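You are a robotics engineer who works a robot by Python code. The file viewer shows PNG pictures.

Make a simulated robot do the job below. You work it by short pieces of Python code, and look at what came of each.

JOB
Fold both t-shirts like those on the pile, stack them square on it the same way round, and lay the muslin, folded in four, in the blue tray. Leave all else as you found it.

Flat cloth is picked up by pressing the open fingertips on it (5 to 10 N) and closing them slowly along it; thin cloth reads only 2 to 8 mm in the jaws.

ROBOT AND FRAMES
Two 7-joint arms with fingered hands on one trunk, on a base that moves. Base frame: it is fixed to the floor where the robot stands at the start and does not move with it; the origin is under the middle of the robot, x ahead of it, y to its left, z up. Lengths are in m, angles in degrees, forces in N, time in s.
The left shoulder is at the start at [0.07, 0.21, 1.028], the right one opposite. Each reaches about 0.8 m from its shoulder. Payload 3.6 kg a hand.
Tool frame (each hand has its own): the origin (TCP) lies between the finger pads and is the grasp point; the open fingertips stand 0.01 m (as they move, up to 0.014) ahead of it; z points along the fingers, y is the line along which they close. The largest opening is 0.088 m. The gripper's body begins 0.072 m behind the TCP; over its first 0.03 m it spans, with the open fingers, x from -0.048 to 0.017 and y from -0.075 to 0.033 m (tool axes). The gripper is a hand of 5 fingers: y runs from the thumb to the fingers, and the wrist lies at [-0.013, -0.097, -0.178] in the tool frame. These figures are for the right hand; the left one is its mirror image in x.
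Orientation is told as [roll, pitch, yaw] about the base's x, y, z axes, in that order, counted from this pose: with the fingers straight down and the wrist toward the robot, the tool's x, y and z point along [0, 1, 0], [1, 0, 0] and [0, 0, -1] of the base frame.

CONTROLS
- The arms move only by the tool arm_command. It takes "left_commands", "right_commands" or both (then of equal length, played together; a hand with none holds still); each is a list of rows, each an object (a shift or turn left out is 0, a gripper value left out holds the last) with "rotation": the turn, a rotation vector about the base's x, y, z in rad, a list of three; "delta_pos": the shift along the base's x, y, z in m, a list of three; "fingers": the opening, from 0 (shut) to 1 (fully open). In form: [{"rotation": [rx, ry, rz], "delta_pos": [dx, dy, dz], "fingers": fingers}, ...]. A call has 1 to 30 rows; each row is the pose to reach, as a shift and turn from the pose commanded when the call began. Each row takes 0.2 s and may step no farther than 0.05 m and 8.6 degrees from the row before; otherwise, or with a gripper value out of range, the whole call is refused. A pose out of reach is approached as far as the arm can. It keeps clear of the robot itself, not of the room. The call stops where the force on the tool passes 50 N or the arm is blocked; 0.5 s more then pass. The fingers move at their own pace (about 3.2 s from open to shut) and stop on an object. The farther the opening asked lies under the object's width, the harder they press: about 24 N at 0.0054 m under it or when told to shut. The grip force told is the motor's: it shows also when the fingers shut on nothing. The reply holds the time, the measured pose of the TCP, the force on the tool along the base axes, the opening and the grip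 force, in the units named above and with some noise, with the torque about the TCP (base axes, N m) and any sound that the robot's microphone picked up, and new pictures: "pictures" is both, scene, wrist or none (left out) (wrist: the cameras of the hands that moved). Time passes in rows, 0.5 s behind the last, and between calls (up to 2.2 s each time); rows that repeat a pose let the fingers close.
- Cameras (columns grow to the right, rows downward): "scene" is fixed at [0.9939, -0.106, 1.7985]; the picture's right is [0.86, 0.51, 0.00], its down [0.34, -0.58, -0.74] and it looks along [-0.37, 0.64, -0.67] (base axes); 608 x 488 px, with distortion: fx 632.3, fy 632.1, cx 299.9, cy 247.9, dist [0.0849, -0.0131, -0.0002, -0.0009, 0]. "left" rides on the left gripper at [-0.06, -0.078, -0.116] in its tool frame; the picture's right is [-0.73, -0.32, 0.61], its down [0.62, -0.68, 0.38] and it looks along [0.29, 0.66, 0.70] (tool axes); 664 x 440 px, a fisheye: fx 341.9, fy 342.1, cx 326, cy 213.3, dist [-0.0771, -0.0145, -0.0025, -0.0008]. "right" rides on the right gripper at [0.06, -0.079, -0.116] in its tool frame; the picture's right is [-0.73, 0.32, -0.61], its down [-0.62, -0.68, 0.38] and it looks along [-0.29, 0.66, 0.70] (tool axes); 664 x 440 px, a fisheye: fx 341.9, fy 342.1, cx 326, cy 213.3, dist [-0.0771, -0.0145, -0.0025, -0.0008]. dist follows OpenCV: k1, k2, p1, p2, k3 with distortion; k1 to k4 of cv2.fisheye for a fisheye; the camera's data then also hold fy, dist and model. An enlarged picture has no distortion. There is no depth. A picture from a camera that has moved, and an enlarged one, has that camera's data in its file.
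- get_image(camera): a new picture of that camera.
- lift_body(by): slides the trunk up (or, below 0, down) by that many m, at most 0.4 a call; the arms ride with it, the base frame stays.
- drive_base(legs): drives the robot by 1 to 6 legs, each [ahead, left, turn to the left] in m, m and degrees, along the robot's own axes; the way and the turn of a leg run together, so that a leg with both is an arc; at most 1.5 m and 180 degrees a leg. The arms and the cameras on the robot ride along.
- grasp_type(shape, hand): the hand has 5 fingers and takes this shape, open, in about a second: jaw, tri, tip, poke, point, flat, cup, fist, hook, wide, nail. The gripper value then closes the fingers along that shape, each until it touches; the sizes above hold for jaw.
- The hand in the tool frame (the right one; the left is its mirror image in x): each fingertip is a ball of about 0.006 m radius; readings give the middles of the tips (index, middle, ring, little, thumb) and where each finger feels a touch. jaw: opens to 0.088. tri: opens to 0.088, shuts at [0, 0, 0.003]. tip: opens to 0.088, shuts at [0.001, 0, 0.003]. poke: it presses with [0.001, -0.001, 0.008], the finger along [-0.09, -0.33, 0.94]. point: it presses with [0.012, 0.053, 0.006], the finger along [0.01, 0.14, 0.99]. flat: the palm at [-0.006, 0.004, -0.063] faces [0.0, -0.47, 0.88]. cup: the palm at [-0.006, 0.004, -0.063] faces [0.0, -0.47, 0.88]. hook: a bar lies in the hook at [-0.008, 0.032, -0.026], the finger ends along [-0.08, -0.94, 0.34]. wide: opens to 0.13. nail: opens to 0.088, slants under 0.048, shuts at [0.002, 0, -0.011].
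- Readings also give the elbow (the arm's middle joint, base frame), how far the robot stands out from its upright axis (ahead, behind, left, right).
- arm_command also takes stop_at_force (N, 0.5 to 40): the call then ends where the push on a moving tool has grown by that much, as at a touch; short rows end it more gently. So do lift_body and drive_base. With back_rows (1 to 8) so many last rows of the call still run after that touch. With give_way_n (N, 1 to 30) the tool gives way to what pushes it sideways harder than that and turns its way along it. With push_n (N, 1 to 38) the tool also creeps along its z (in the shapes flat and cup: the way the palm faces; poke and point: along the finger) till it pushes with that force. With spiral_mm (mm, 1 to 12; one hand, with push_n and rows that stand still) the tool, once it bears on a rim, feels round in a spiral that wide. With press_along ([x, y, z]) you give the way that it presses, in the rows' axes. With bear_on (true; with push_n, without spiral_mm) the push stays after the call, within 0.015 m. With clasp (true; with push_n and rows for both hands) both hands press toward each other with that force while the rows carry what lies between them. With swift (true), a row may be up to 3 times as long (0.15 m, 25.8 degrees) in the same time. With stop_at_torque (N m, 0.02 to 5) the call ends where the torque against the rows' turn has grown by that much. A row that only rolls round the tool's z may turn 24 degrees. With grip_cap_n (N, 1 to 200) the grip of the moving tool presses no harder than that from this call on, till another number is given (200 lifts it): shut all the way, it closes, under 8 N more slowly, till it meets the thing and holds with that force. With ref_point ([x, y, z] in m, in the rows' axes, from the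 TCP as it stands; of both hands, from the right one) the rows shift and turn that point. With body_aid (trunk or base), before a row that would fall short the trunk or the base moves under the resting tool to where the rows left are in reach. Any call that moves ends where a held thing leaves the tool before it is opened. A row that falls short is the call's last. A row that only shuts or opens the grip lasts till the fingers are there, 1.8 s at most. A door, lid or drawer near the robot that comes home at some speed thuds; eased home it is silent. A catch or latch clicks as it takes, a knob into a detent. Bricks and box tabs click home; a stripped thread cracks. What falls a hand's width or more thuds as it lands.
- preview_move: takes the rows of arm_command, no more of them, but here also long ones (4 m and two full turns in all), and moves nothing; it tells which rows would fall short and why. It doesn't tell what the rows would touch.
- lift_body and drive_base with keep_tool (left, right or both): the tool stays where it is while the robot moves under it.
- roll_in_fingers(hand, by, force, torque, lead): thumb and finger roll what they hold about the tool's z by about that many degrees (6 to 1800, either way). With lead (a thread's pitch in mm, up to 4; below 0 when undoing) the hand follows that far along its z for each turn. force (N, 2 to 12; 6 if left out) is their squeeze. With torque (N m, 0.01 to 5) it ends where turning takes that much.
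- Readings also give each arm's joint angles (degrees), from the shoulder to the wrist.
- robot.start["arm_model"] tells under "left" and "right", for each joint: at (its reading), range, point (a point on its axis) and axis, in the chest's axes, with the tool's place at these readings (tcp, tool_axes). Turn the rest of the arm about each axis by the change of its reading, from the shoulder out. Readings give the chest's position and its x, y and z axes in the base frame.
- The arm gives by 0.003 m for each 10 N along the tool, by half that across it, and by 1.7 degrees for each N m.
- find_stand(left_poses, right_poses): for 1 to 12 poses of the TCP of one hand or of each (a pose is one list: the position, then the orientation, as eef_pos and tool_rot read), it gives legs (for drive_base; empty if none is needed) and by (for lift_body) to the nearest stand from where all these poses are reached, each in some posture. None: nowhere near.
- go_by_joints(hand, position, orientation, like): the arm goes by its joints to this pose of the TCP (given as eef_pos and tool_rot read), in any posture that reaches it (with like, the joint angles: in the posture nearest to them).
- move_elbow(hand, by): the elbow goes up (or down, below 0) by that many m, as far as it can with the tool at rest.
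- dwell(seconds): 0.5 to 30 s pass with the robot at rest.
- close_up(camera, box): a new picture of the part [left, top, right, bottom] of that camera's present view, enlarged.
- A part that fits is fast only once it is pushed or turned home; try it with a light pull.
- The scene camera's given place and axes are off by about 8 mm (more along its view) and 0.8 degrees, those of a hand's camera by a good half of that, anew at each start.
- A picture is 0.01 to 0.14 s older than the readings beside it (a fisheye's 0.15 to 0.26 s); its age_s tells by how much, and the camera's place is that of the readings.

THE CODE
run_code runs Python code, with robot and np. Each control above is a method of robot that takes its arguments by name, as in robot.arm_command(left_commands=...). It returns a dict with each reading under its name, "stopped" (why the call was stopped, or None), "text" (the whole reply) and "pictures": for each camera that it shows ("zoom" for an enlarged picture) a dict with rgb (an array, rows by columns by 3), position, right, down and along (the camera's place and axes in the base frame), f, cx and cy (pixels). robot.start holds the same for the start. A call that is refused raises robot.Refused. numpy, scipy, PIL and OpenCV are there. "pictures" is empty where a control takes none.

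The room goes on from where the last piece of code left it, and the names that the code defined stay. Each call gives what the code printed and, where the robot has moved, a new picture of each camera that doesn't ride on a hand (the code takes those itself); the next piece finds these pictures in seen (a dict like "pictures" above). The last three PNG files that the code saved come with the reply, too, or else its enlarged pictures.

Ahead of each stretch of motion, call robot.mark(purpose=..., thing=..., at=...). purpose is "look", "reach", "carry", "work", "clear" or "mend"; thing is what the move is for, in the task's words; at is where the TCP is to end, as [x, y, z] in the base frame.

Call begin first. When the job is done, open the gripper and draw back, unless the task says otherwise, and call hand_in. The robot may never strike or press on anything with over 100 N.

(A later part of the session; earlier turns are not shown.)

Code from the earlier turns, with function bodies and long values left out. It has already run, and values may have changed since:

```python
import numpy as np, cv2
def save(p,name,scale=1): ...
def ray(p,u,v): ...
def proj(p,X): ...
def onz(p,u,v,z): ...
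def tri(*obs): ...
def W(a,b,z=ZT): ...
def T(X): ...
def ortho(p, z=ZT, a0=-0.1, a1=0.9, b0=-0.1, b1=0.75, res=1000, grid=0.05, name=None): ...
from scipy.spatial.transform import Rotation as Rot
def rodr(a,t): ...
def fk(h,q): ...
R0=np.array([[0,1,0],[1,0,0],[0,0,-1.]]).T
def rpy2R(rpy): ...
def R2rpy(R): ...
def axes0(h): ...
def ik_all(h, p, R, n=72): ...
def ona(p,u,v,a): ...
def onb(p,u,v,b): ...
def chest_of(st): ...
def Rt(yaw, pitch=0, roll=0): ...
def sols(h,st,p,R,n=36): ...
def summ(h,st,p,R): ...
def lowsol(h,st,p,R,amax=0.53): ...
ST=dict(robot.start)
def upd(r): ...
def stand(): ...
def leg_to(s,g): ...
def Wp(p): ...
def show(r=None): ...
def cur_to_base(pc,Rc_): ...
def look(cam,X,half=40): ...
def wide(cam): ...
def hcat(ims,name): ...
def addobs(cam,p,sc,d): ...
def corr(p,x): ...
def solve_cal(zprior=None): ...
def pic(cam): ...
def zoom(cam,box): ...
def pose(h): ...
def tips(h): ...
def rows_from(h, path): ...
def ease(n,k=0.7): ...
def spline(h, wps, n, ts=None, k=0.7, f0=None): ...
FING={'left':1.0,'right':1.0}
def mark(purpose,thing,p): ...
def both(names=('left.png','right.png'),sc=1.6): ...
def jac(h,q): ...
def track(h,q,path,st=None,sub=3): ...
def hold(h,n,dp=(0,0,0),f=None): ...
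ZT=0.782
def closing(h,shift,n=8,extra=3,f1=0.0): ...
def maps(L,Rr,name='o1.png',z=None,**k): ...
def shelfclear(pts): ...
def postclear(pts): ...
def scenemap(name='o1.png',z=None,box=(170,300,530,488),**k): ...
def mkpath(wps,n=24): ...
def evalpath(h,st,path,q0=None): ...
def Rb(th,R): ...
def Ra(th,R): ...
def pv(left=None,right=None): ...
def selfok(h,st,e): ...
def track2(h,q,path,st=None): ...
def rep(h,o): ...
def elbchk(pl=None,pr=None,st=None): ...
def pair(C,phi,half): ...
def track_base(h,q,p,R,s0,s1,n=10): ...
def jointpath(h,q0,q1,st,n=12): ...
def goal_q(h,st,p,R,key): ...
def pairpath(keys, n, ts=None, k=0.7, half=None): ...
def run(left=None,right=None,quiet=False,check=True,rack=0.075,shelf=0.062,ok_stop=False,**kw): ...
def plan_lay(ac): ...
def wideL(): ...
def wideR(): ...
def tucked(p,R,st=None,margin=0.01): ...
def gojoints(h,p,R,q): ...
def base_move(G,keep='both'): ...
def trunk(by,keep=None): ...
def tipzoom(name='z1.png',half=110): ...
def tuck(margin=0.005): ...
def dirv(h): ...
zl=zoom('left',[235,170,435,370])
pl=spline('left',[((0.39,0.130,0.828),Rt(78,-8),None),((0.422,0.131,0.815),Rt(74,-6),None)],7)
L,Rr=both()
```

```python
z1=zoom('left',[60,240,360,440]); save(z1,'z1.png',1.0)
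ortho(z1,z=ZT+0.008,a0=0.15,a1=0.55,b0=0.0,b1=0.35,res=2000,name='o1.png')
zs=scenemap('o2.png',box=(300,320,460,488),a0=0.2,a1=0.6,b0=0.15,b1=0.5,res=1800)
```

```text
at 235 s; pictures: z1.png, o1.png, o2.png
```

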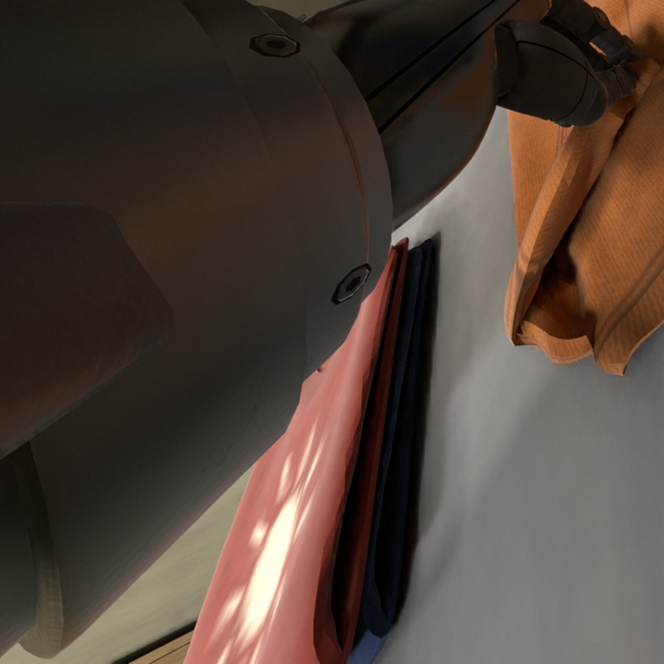

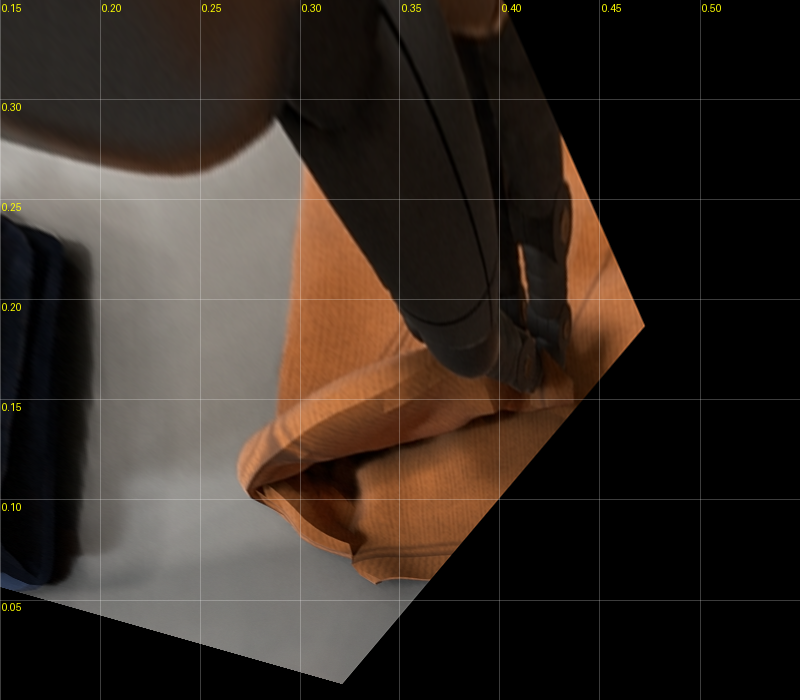

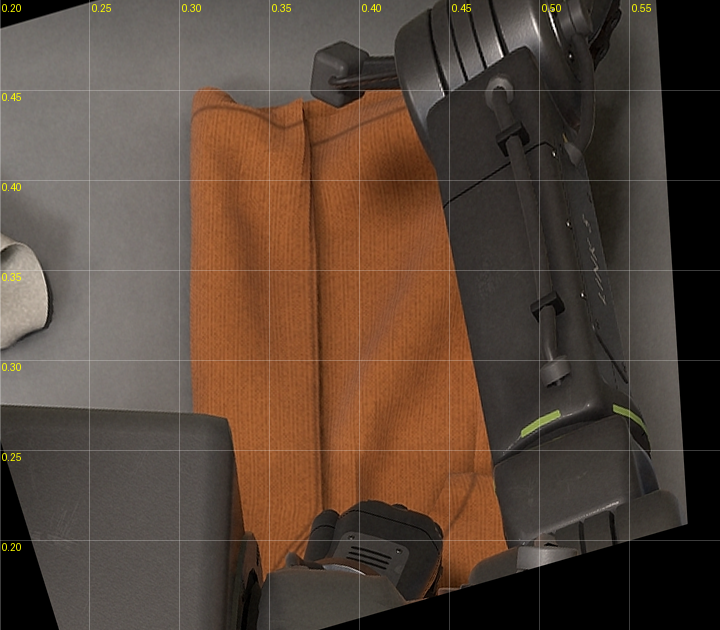

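```python
print(stand(),pose('left')[0],pose('right')[0],FING)
mark('work','orange t-shirt: lay the left sleeve down',(0.437,0.131,0.807))
pl=spline('left',[((0.437,0.131,0.807),Rt(74,-6),None)],3)
pl+=[(np.array([0.438,0.130,0.807]),Rt(74,-6),0.12),(np.array([0.441,0.128,0.807]),Rt(74,-6),0.24),(np.array([0.445,0.125,0.808]),Rt(74,-6),0.36),(np.array([0.450,0.122,0.811]),Rt(74,-6),0.42),(np.array([0.455,0.119,0.818]),Rt(74,-6),0.42),(np.array([0.459,0.119,0.83]),Rt(74,-6),0.42),(np.array([0.461,0.121,0.842]),Rt(74,-6),0.42)]
r=run(left=pl)
L,Rr=both()
maps(L,Rr,'o1.png',a0=0.15,a1=0.65,b0=-0.02,b1=0.52,res=1400)
```

```text
(np.float64(0.2431), np.float64(-0.229), 87.8, 1.2975) [0.4226 0.1319 0.8148] [0.4826 0.42   0.8347] {'left': np.float64(0.0), 'right': np.float64(0.0)}
stopped: None t 238.2
left [0.4611 0.1207 0.8421] [-0.1 -5.7 74. ] F [-0.   0.2 -0.4] w 0.0364 g 0.0 elb [0.13 0.01 1.06] q [ 35 -11 -94  76  -7 -78  84]
right [0.4825 0.4198 0.8349] [  0.2 -11.8  75.1] F [-0.4 -0.5 -0.4] w 0.0005 g 24.0 elb [0.5  0.   1.05] q [ 30  10 -21  58 -10 -42  39]
stand [ 0.243 -0.229 87.8    1.298] out [0.69, 0.27, 0.27, 0.32]
at 238 s; pictures: scene, left.png, right.png, o1.png
```

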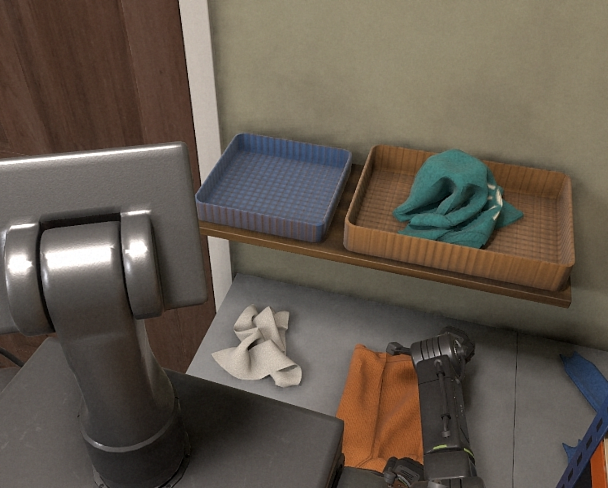

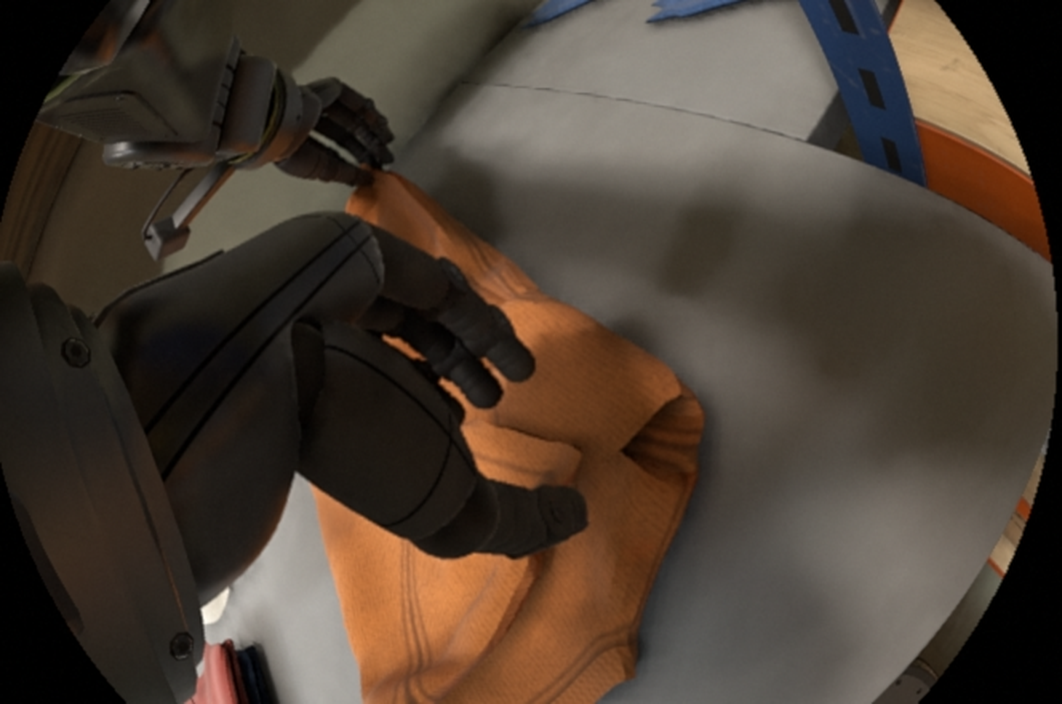

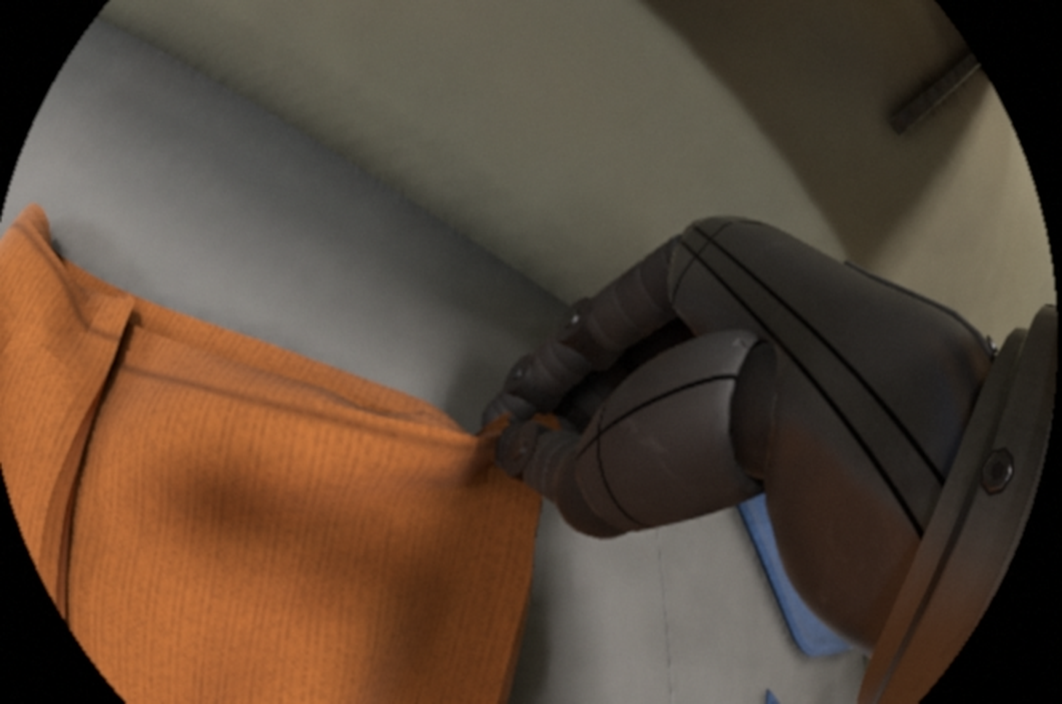

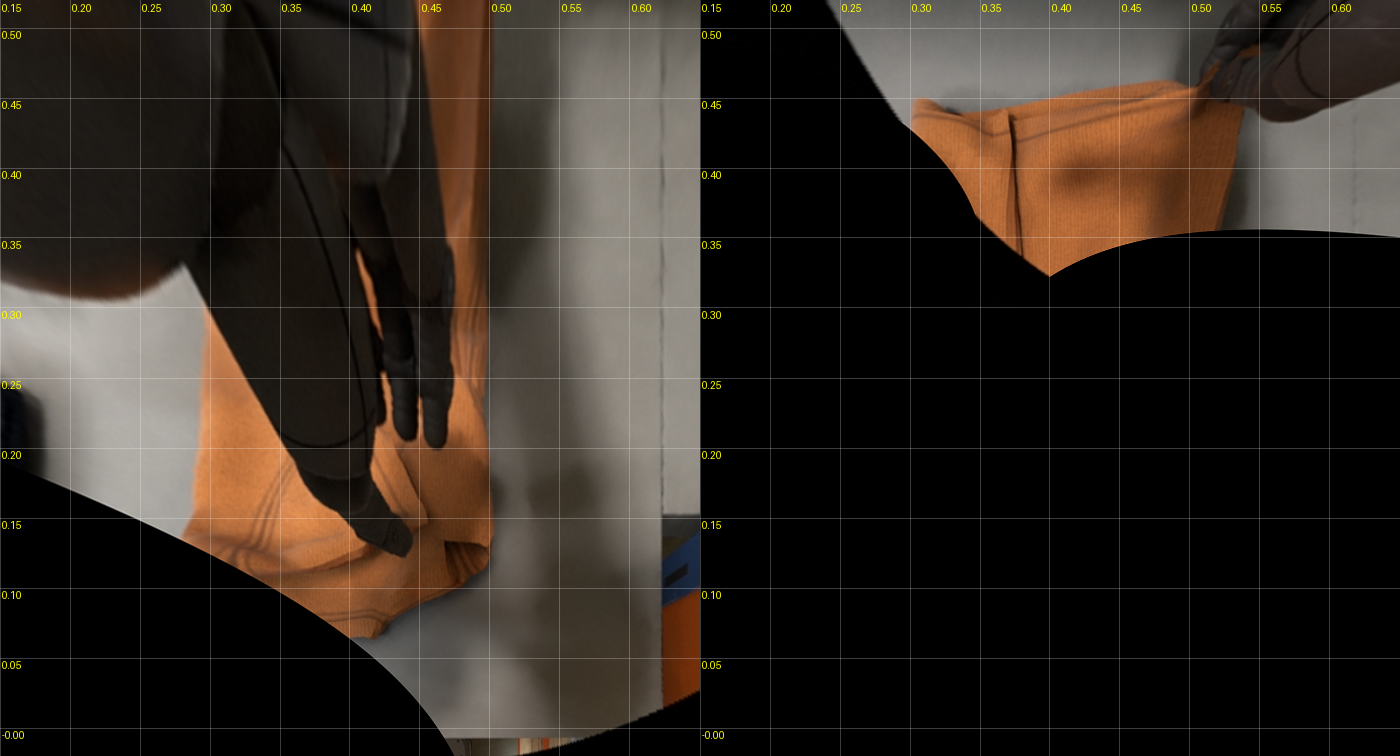

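```python
z1=zoom('left',[270,160,470,360]); save(z1,'z1.png',1.2)
ortho(z1,z=ZT+0.014,a0=0.36,a1=0.56,b0=0.05,b1=0.30,res=3200,grid=0.02,name='o1.png')
z2=zoom('left',[100,260,400,440]); ortho(z2,z=ZT+0.008,a0=0.2,a1=0.5,b0=0.0,b1=0.3,res=2000,name='o2.png')
print(tips('left'))
```

```text
[[0.47246807 0.14255175 0.84190504]
 [0.45961107 0.14632351 0.84108573]
 [0.44540733 0.15013019 0.84264235]
 [0.43376945 0.15387535 0.85381525]
 [0.45425067 0.09751952 0.83657172]]
at 238 s; pictures: z1.png, o1.png, o2.png
```

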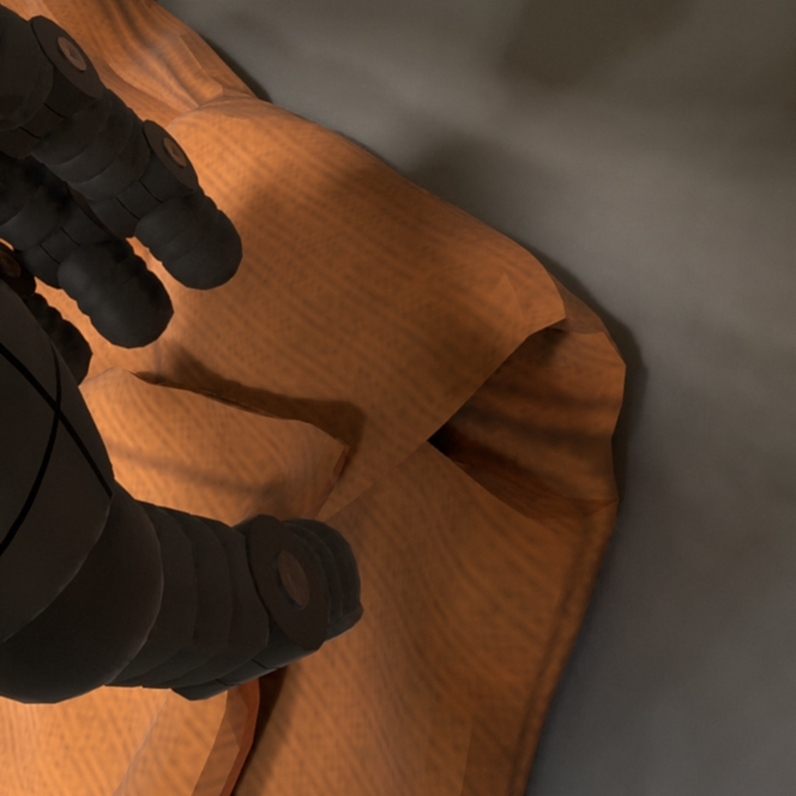

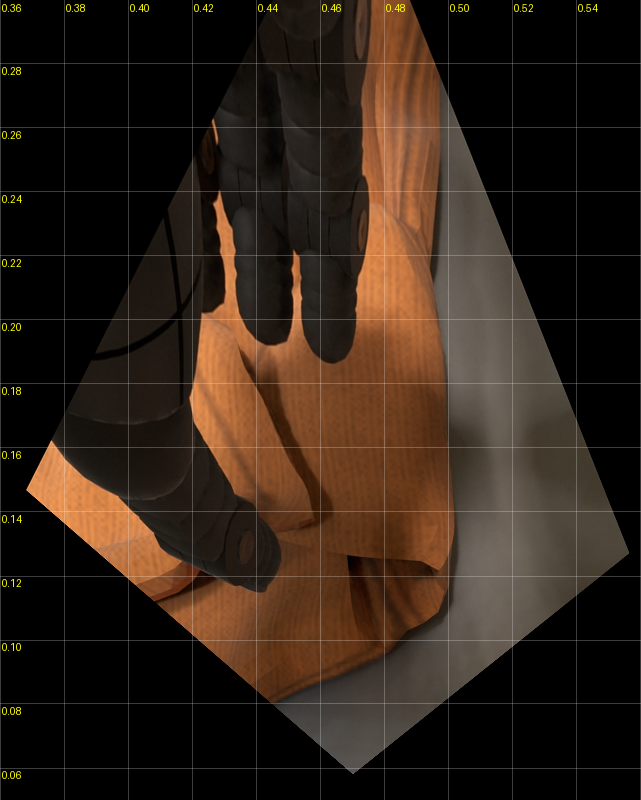

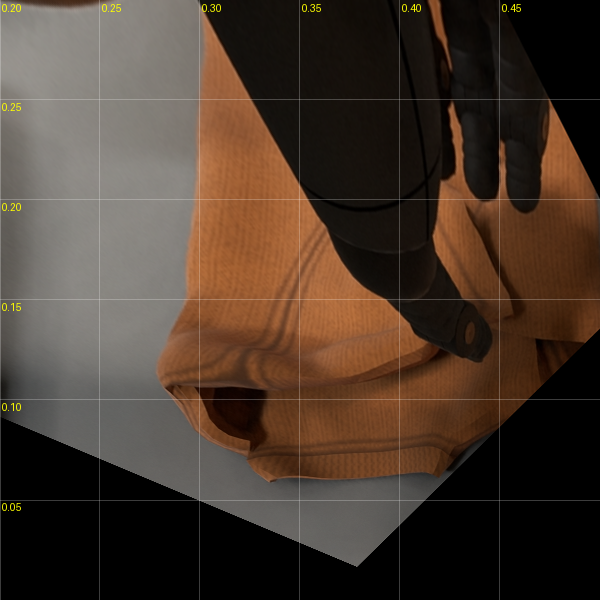

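```python
mark('reach','orange t-shirt: right sleeve',(0.482,0.136,0.801))
pl=spline('left',[((0.478,0.131,0.822),Rt(74,-5),None),((0.482,0.136,0.801),Rt(74,-5),None)],6)
r=run(left=pl,quiet=True); print(r['left_force'],tips('left'))
mark('work','orange t-shirt: pinch the right sleeve',(0.48,0.128,0.801))
pl=closing('left',-0.008*dirv('left'),n=7,extra=2)
p1=pl[-1][0]
pl+=[(p1+np.array(d),None,0.0) for d in [(0,0,0.004),(0.0,0,0.012),(-0.001,0,0.022),(-0.003,0,0.030),(-0.005,0,0.034)]]
r=run(left=pl)
L=pic('left'); save(L,'left.png',1.6)
z1=zoom('left',[270,160,470,360]); save(z1,'z1.png',1.2)
```

```text
PREVIEW: left hand would fall short: row 1, 2, 3, 4, 5, 6 (row 1: the arm would meet the robot's body; short by 0.004 m and 0.0 degrees; the last pose is in reach with the trunk moved by -0.3 m; with body_aid the robot looks for a place from which the rows are in reach)
left fingertips at the last pose, as now bent (base frame): [[0.931, 0.434, 0.8], [0.917, 0.434, 0.8], [0.903, 0.434, 0.802], [0.89, 0.435, 0.814], [0.926, 0.385, 0.796]]
Traceback (most recent call last):
  File "code92", line 3, in <module>
    r=run(left=pl,quiet=True); print(r['left_force'],tips('left'))
  File "code62", line 18, in run
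    print('PREVIEW:',t[:600]); raise RuntimeError('preview')
                               ^^^^^^^^^^^^^^^^^^^^^^^^^^^^^
RuntimeError: preview
at 238 s; pictures: scene
```

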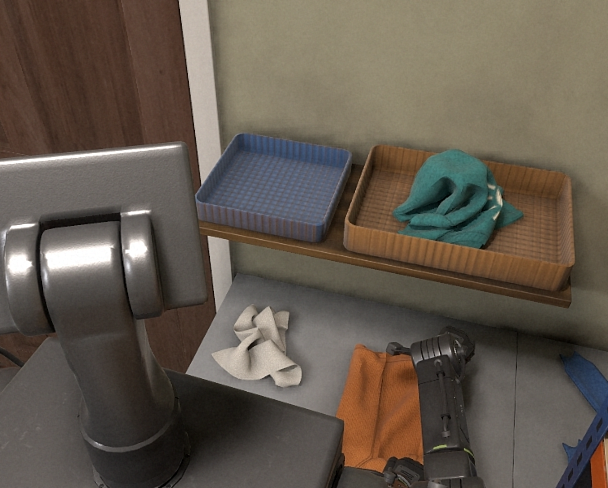

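```python
for yaw,pit,rol in [(74,-5,0),(65,-5,0),(55,-5,0),(45,-5,0),(65,-12,0),(55,-12,0),(45,-12,0),(74,-5,8),(74,-5,-8),(65,-8,6),(65,-8,-6),(35,-8,0)]:
    R=Rt(yaw,pit,rol)
    pl=spline('left',[((0.470,0.128,0.824),R,None),((0.482,0.136,0.801),R,None)],8)
    t=robot.preview_move(left_commands=rows_from('left',pl))['text']
    print(yaw,pit,rol,np.round(R[:,2],2),t.split('\n')[0][:150])
```

```text
74 -5 0 [ 0.02  0.08 -1.  ] left hand would fall short: row 3, 4, 5, 6, 7, 8 (row 3: the arm would meet the robot's body; short by 0.006 m and 0.0 degrees; the last pose is in re
65 -5 0 [ 0.04  0.08 -1.  ] left hand would fall short: row 7, 8 (row 7: the arm would meet the robot's body; short by 0.012 m and 0.0 degrees; the last pose is in reach with the
55 -5 0 [ 0.05  0.07 -1.  ] every row is in reach
45 -5 0 [ 0.06  0.06 -1.  ] every row is in reach
65 -12 0 [ 0.09  0.19 -0.98] left hand would fall short: row 7, 8 (row 7: the arm would meet the robot's body; short by 0.011 m and 0.0 degrees; the last pose is in reach with the
55 -12 0 [ 0.12  0.17 -0.98] every row is in reach
45 -12 0 [ 0.15  0.15 -0.98] every row is in reach
74 -5 8 [-0.11  0.12 -0.99] left hand would fall short: row 3, 4, 5, 6, 7, 8 (row 3: the arm would meet the robot's body; short by 0.006 m and 3.0 degrees; no clear posture reach
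74 -5 -8 [ 0.16  0.04 -0.99] every row is in reach
65 -8 6 [-0.04  0.17 -0.98] left hand would fall short: row 6, 7, 8 (row 6: the arm would meet the robot's body; short by 0.01 m and 1.0 degrees; the last pose is in reach with t
65 -8 -6 [ 0.15  0.08 -0.98] every row is in reach
35 -8 0 [ 0.11  0.08 -0.99] every row is in reach
at 238 s; pictures: scene
```

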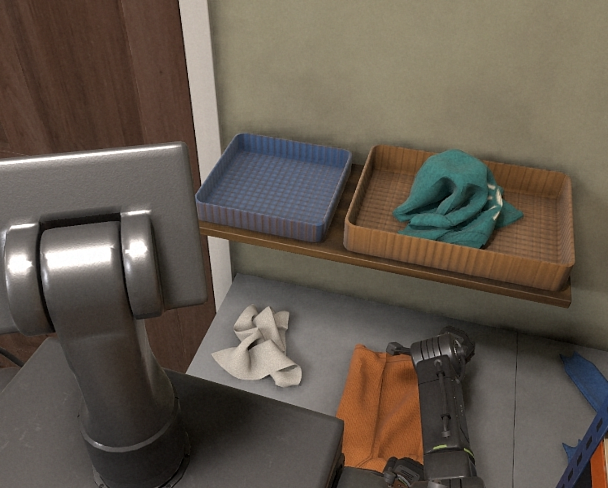

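```python
R=Rt(68,-5,-7)
mark('reach','orange t-shirt: right sleeve',(0.484,0.135,0.801))
pl=spline('left',[((0.476,0.130,0.822),R,None),((0.484,0.135,0.801),R,None)],6)
r=run(left=pl,quiet=True); print(r['left_force'],tips('left'))
mark('work','orange t-shirt: pinch the right sleeve',(0.48,0.128,0.801))
pl=closing('left',-0.008*dirv('left'),n=7,extra=2)
p1=pl[-1][0]
pl+=[(p1+np.array(d),None,0.0) for d in [(0,0,0.004),(0.0,0,0.012),(-0.001,0,0.022),(-0.003,0,0.030),(-0.005,0,0.034)]]
r=run(left=pl)
L=pic('left'); save(L,'left.png',1.6)
z1=zoom('left',[270,160,470,360]); save(z1,'z1.png',1.2)
```

```text
[0.2, -0.1, -0.3] [[0.49754679 0.15503882 0.80092392]
 [0.48536223 0.16014917 0.79855311]
 [0.47160183 0.1655608  0.79839273]
 [0.45935983 0.17111307 0.80806773]
 [0.47496623 0.11206037 0.79533907]]
stopped: None t 243.4
left [0.4757 0.1274 0.8347] [-6.8 -5.3 68.2] F [ 0.5  0.4 -1.1] w 0.0014 g 24.0 elb [0.11 0.02 1.05] q [ 35  -9 -92  76  -4 -66  81]
right [0.4825 0.4199 0.835 ] [  0.2 -11.8  75.2] F [ 0.  -0.6 -0.5] w 0.0005 g 23.7 elb [0.5  0.   1.05] q [ 30  10 -21  59 -10 -42  39]
stand [ 0.243 -0.229 87.8    1.297] out [0.69, 0.27, 0.27, 0.32]
at 243 s; pictures: scene, left.png, z1.png
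```

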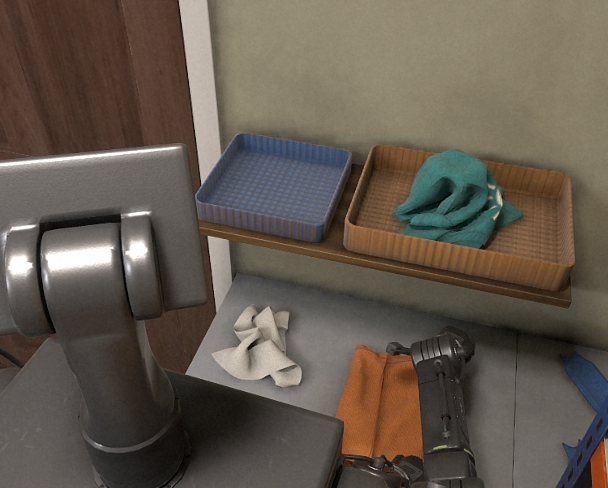

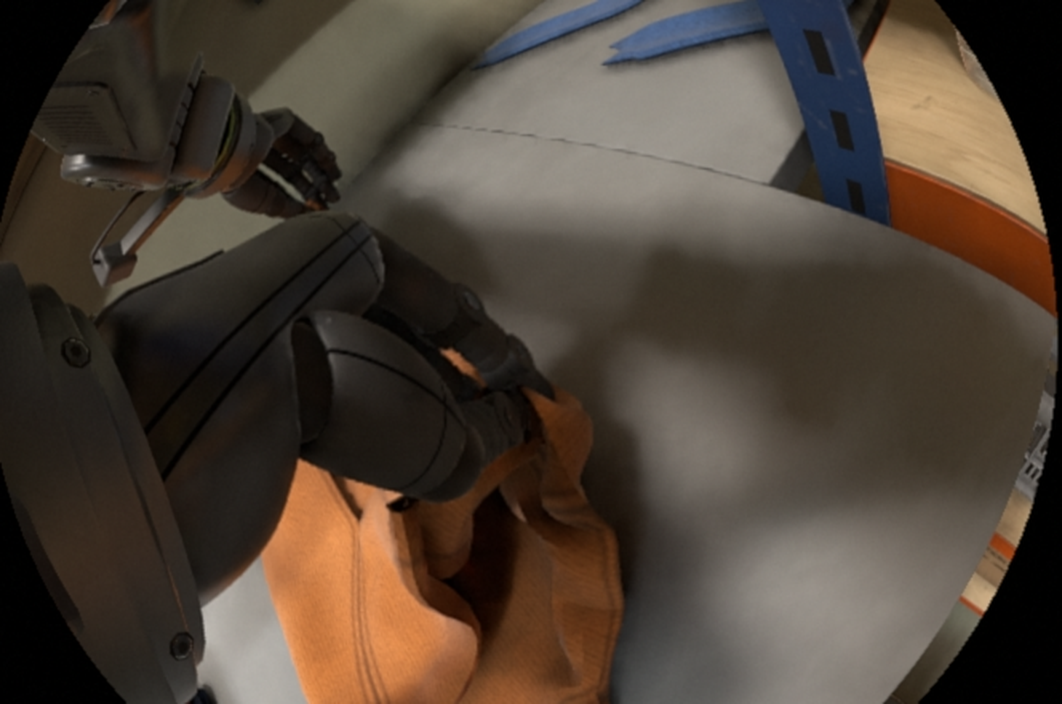

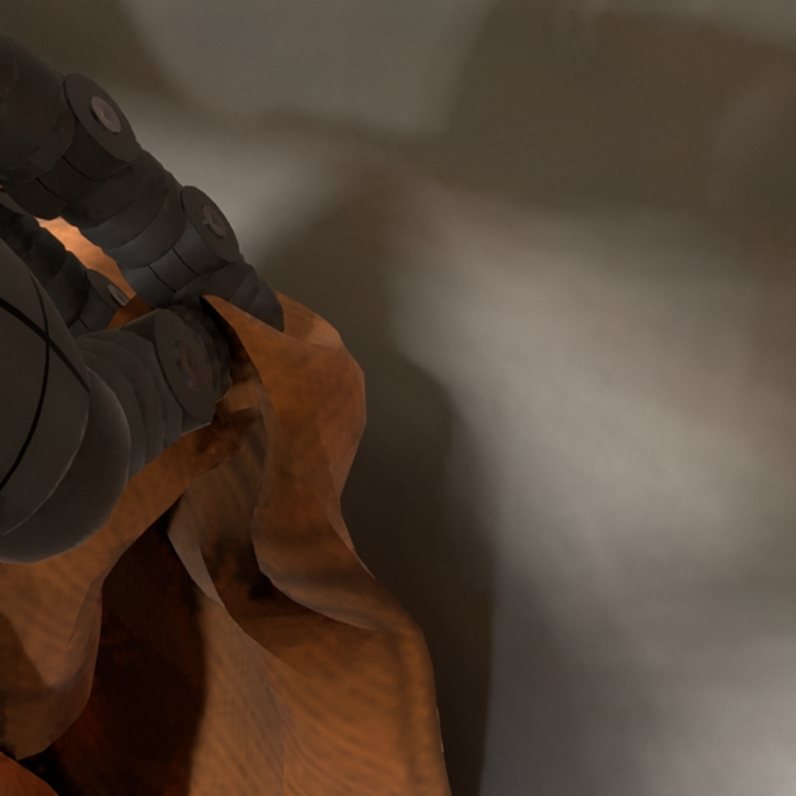

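```python
z2=zoom('left',[170,260,410,440]); save(z2,'z1.png',1.4)
ortho(z2,z=ZT+0.008,a0=0.25,a1=0.55,b0=0.0,b1=0.3,res=2400,name='o2.png')
zs=scenemap('o1.png',box=(300,320,460,488),a0=0.2,a1=0.6,b0=0.15,b1=0.5,res=1800)
```

```text
at 243 s; pictures: z1.png, o2.png, o1.png
```

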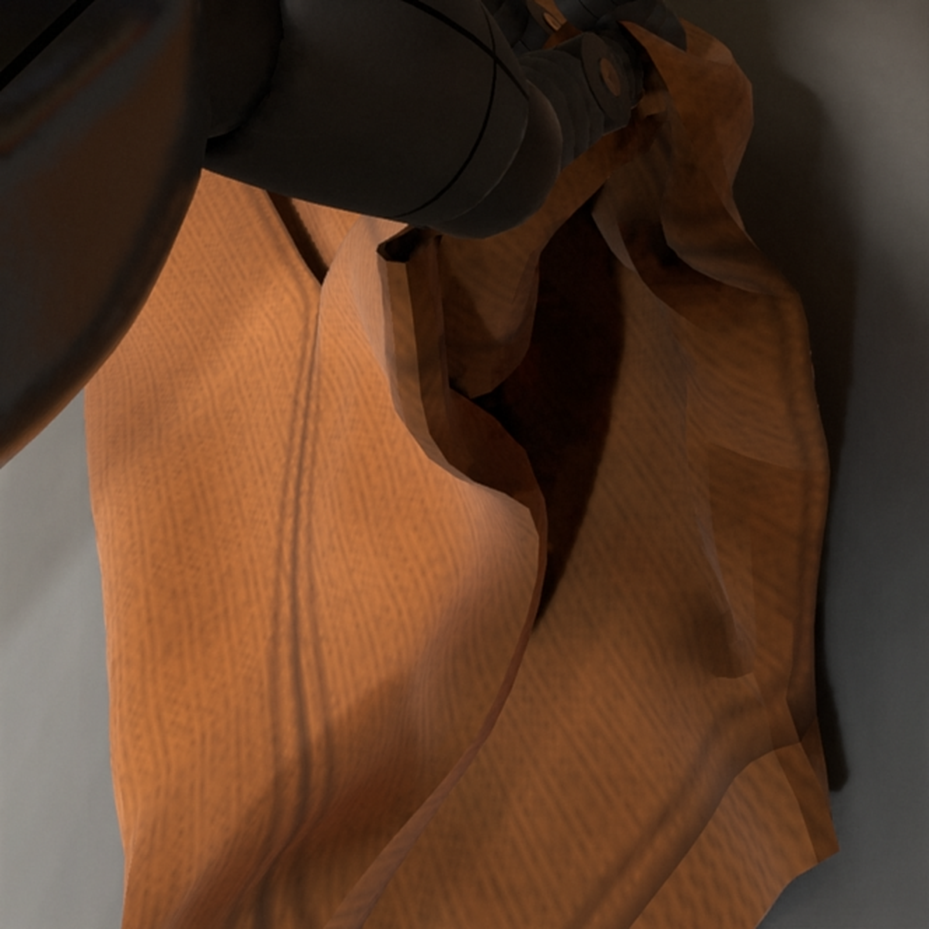

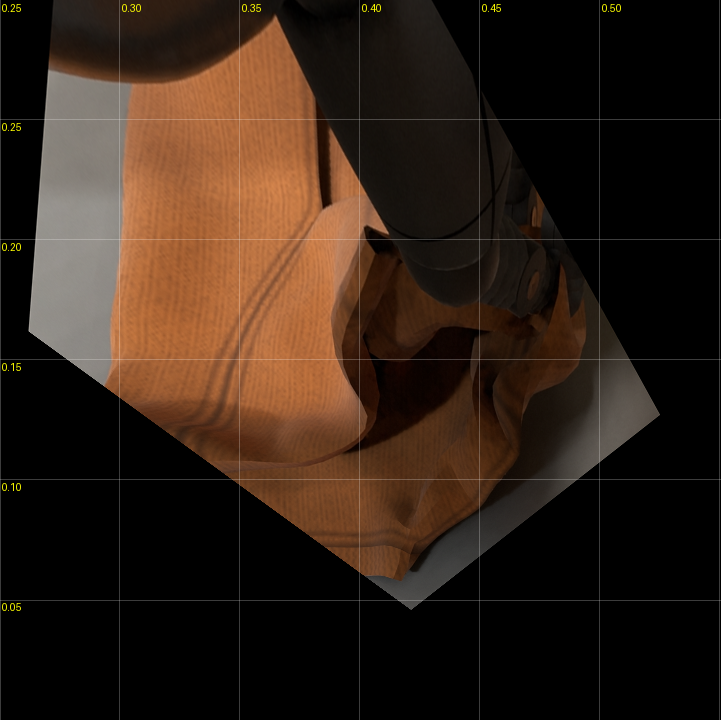

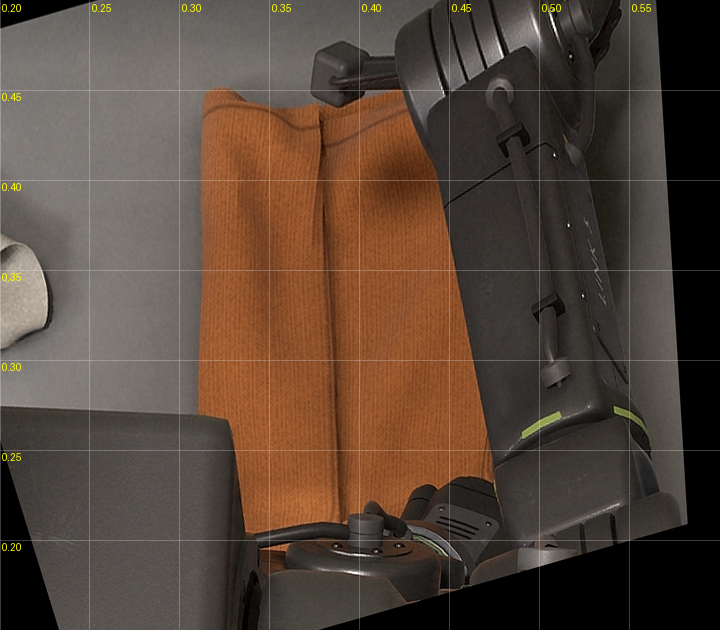

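```python
for R in [Rt(62,-5,-7),Rt(58,-5,-10),Rt(50,-5,-10)]:
    pl=spline('left',[((0.478,0.127,0.874),R,None)],6)
    pr=spline('right',[((0.490,0.422,0.848),None,None)],6)
    t=robot.preview_move(left_commands=rows_from('left',pl),right_commands=rows_from('right',pr))['text']; print(t[:200])
    if 'fall short' not in t: break
mark('work','orange t-shirt: raise the right flap',(0.478,0.127,0.874))
r=run(left=pl,right=pr)
L,Rr=both()
z2=zoom('left',[170,240,430,440]); save(z2,'z1.png',1.4)
```

```text
left hand would fall short: row 2, 3, 4, 5, 6 (row 2: the arm would meet the other arm; short by 0.004 m and 1.0 degrees; the last pose is in reach with the trunk moved by 0.05 m; with body_aid the ro
left hand would fall short: row 2, 3, 4, 5, 6 (row 2: the arm would meet the other arm; short by 0.005 m and 1.0 degrees; the last pose is in reach with the trunk moved by 0.05 m; with body_aid the ro
left hand would fall short: row 2, 3, 4, 5 (row 2: the arm would meet the other arm; short by 0.005 m and 3.0 degrees; another posture of the arm reaches the last pose; with body_aid the robot looks f
PREVIEW: left hand would fall short: row 2, 3, 4, 5 (row 2: the arm would meet the other arm; short by 0.005 m and 3.0 degrees; another posture of the arm reaches the last pose; with body_aid the robot looks for a place from which the rows are in reach)
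left fingertips at the last pose, as now bent (base frame): [[0.936, 0.406, 0.873], [0.919, 0.411, 0.87], [0.905, 0.412, 0.87], [0.892, 0.418, 0.878], [0.927, 0.406, 0.878]]
right fingertips at the last pose, as now bent (base frame): [[0.852, 0.697, 0.846], [0.866, 0.697, 0.846], [0.88, 0.688, 0.848], [0.893, 0.689, 0.859], [0.858, 0.689, 0.849]]
Traceback (most recent call last):
  File "code96", line 7, in <module>
    r=run(left=pl,right=pr)
  File "code62", line 18, in run
    print('PREVIEW:',t[:600]); raise RuntimeError('preview')
                               ^^^^^^^^^^^^^^^^^^^^^^^^^^^^^
RuntimeError: preview
at 243 s; pictures: scene
```

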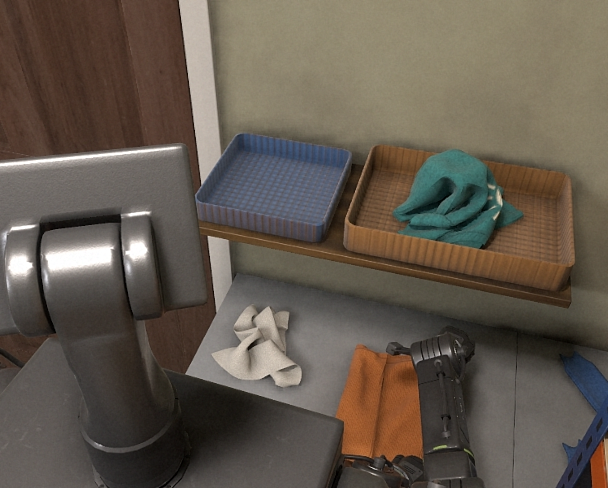

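```python
def pvs(pl,pr):
    a={}
    if pl is not None: a['left_commands']=rows_from('left',pl)
    if pr is not None: a['right_commands']=rows_from('right',pr)
    t=robot.preview_move(**a)['text']
    return ' | '.join(l[:170] for l in t.split('\n') if 'fall short' in l or 'in reach' in l)
for RL,RR in [(Rt(50,-5,-10),Rt(85,-12)),(Rt(45,-8,-15),Rt(75,-12)),(Rt(55,-8,-18),Rt(75,-12)),(Rt(62,-8,-20),Rt(80,-12)),(Rt(62,-8,-15),Rt(90,-12)),(Rt(68,-5,-7),Rt(95,-12))]:
    pl=spline('left',[((0.474,0.127,0.845),RL,None),((0.474,0.127,0.874),RL,None)],7,ts=[0.5,1])
    pr=spline('right',[((0.488,0.422,0.84),RR,None),((0.490,0.422,0.848),RR,None)],7,ts=[0.5,1])
    print(np.round(Rot.from_matrix(RL@R0.T).as_euler('xyz',degrees=True)),np.round(Rot.from_matrix(RR@R0.T).as_euler('xyz',degrees=True)),pvs(pl,pr))
```

```text
[-10.  -5.  50.] [  0. -12.  85.] every row is in reach
[-15.  -8.  45.] [  0. -12.  75.] every row is in reach
[-18.  -8.  55.] [  0. -12.  75.] every row is in reach
[-20.  -8.  62.] [  0. -12.  80.] every row is in reach
[-15.  -8.  62.] [  0. -12.  90.] every row is in reach
[-7. -5. 68.] [  0. -12.  95.] every row is in reach
at 243 s; pictures: scene
```

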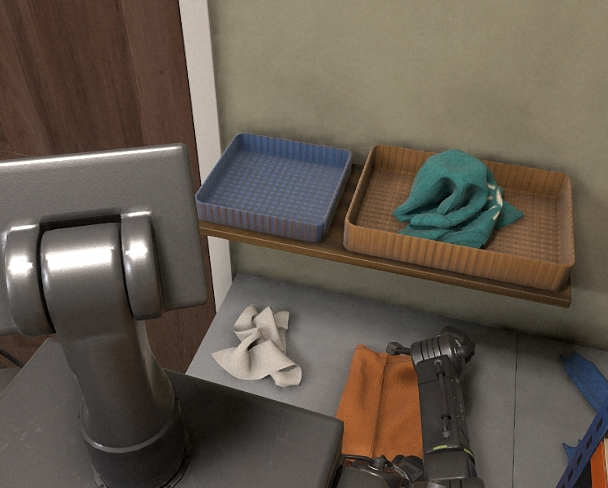

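```python
RL,RR=Rt(62,-8,-15),Rt(90,-12)
pl=spline('left',[((0.474,0.127,0.845),RL,None),((0.474,0.127,0.874),RL,None)],7,ts=[0.5,1])
pr=spline('right',[((0.488,0.422,0.84),RR,None),((0.490,0.422,0.848),RR,None)],7,ts=[0.5,1])
mark('work','orange t-shirt: raise the right flap',(0.474,0.127,0.874))
r=run(left=pl,right=pr)
L,Rr=both()
z2=zoom('left',[170,240,430,440]); save(z2,'z1.png',1.4)
```

```text
stopped: None t 246.0
left [0.4744 0.1268 0.8742] [-14.7  -7.8  62. ] F [ 0.4  0.2 -1.8] w 0.0007 g 24.4 elb [0.08 0.04 1.06] q [ 38  -1 -90  88   0 -60  79]
right [0.4896 0.4224 0.8477] [ -0.1 -12.1  89.7] F [ 0.8 -0.4 -0.2] w 0.0005 g 23.8 elb [0.54 0.   1.06] q [ 31  18 -28  61  14 -36  20]
stand [ 0.243 -0.229 87.8    1.297] out [0.7, 0.27, 0.27, 0.36]
at 246 s; pictures: scene, left.png, right.png, z1.png
```

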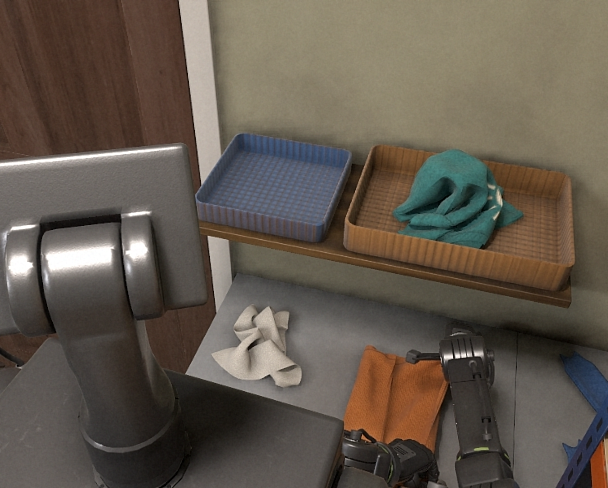

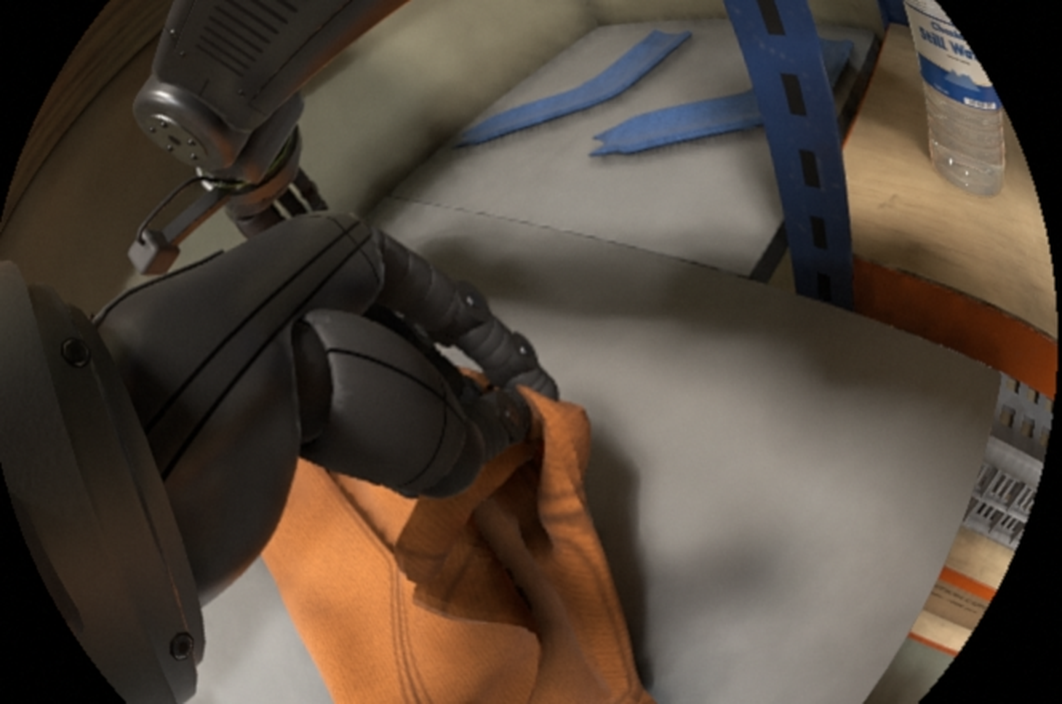

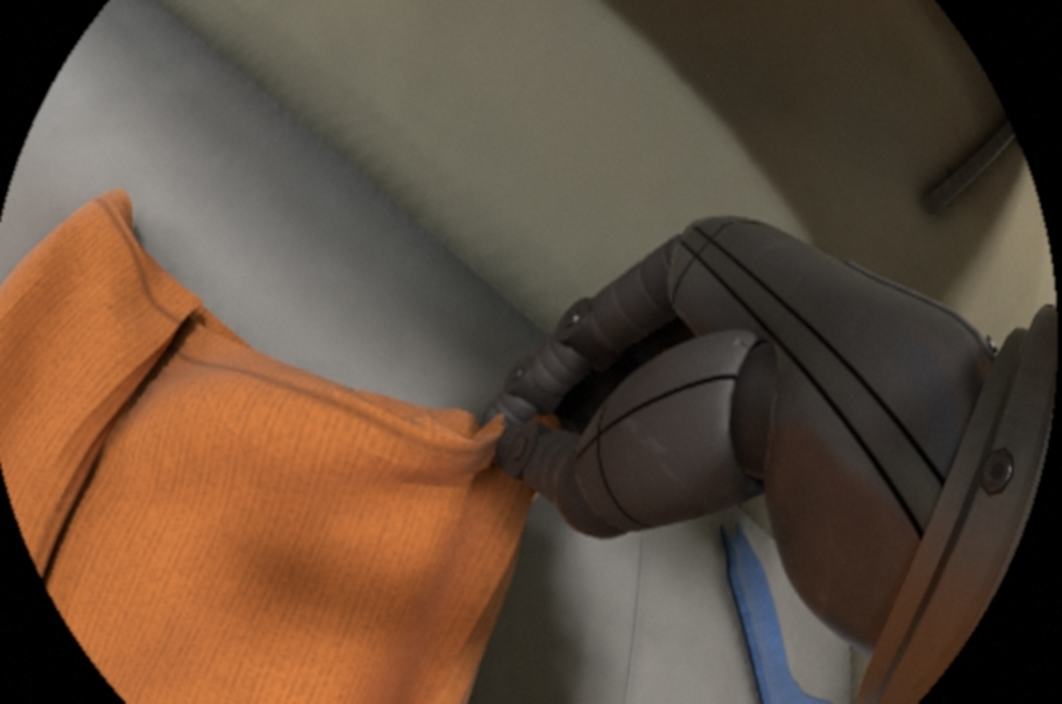

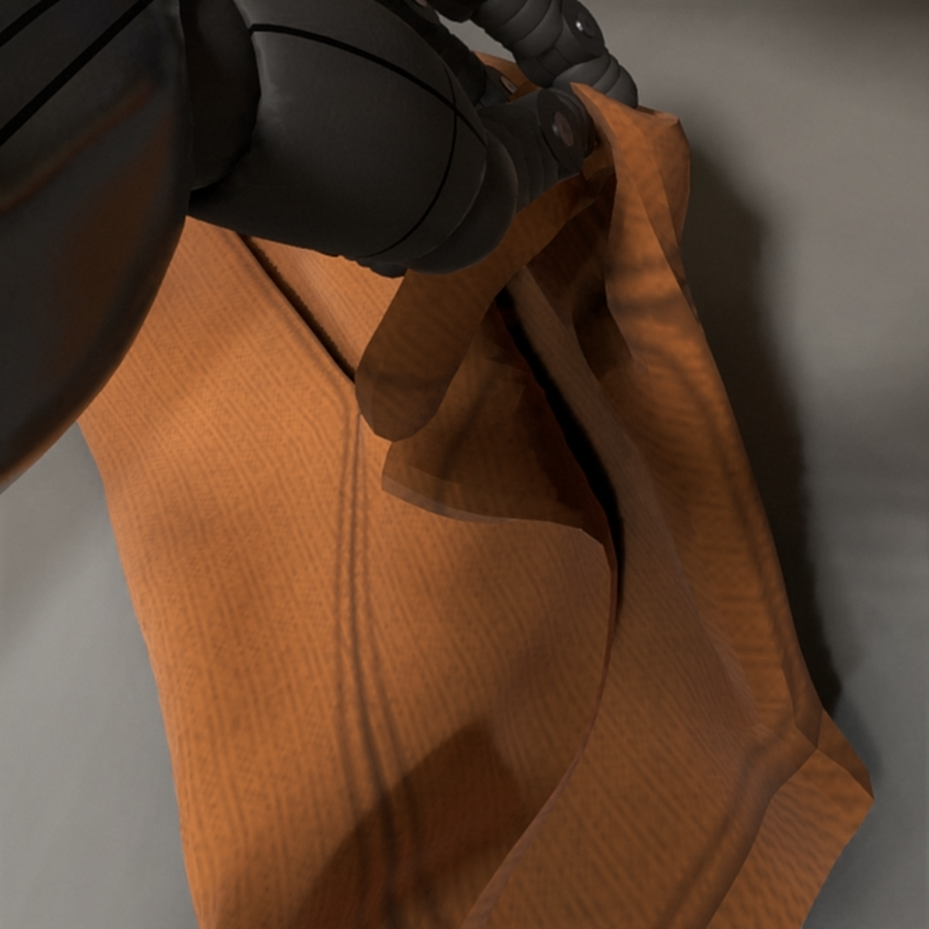

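```python
z3=zoom('left',[100,260,400,440]); im1=ortho(z3,z=ZT+0.006,a0=0.25,a1=0.58,b0=0.0,b1=0.5,res=1600)
zs=zoom('scene',[300,320,460,488]); im2=ortho(zs,z=ZT+0.008,a0=0.25,a1=0.58,b0=0.0,b1=0.5,res=1600)
zr=zoom('right',[0,100,330,440]); im3=ortho(zr,z=ZT+0.008,a0=0.25,a1=0.58,b0=0.0,b1=0.5,res=1600)
hcat([im1,im2,im3],'o1.png'); save(zs,'z1.png',1.4)
```

```text
at 246 s; pictures: o1.png, z1.png
```

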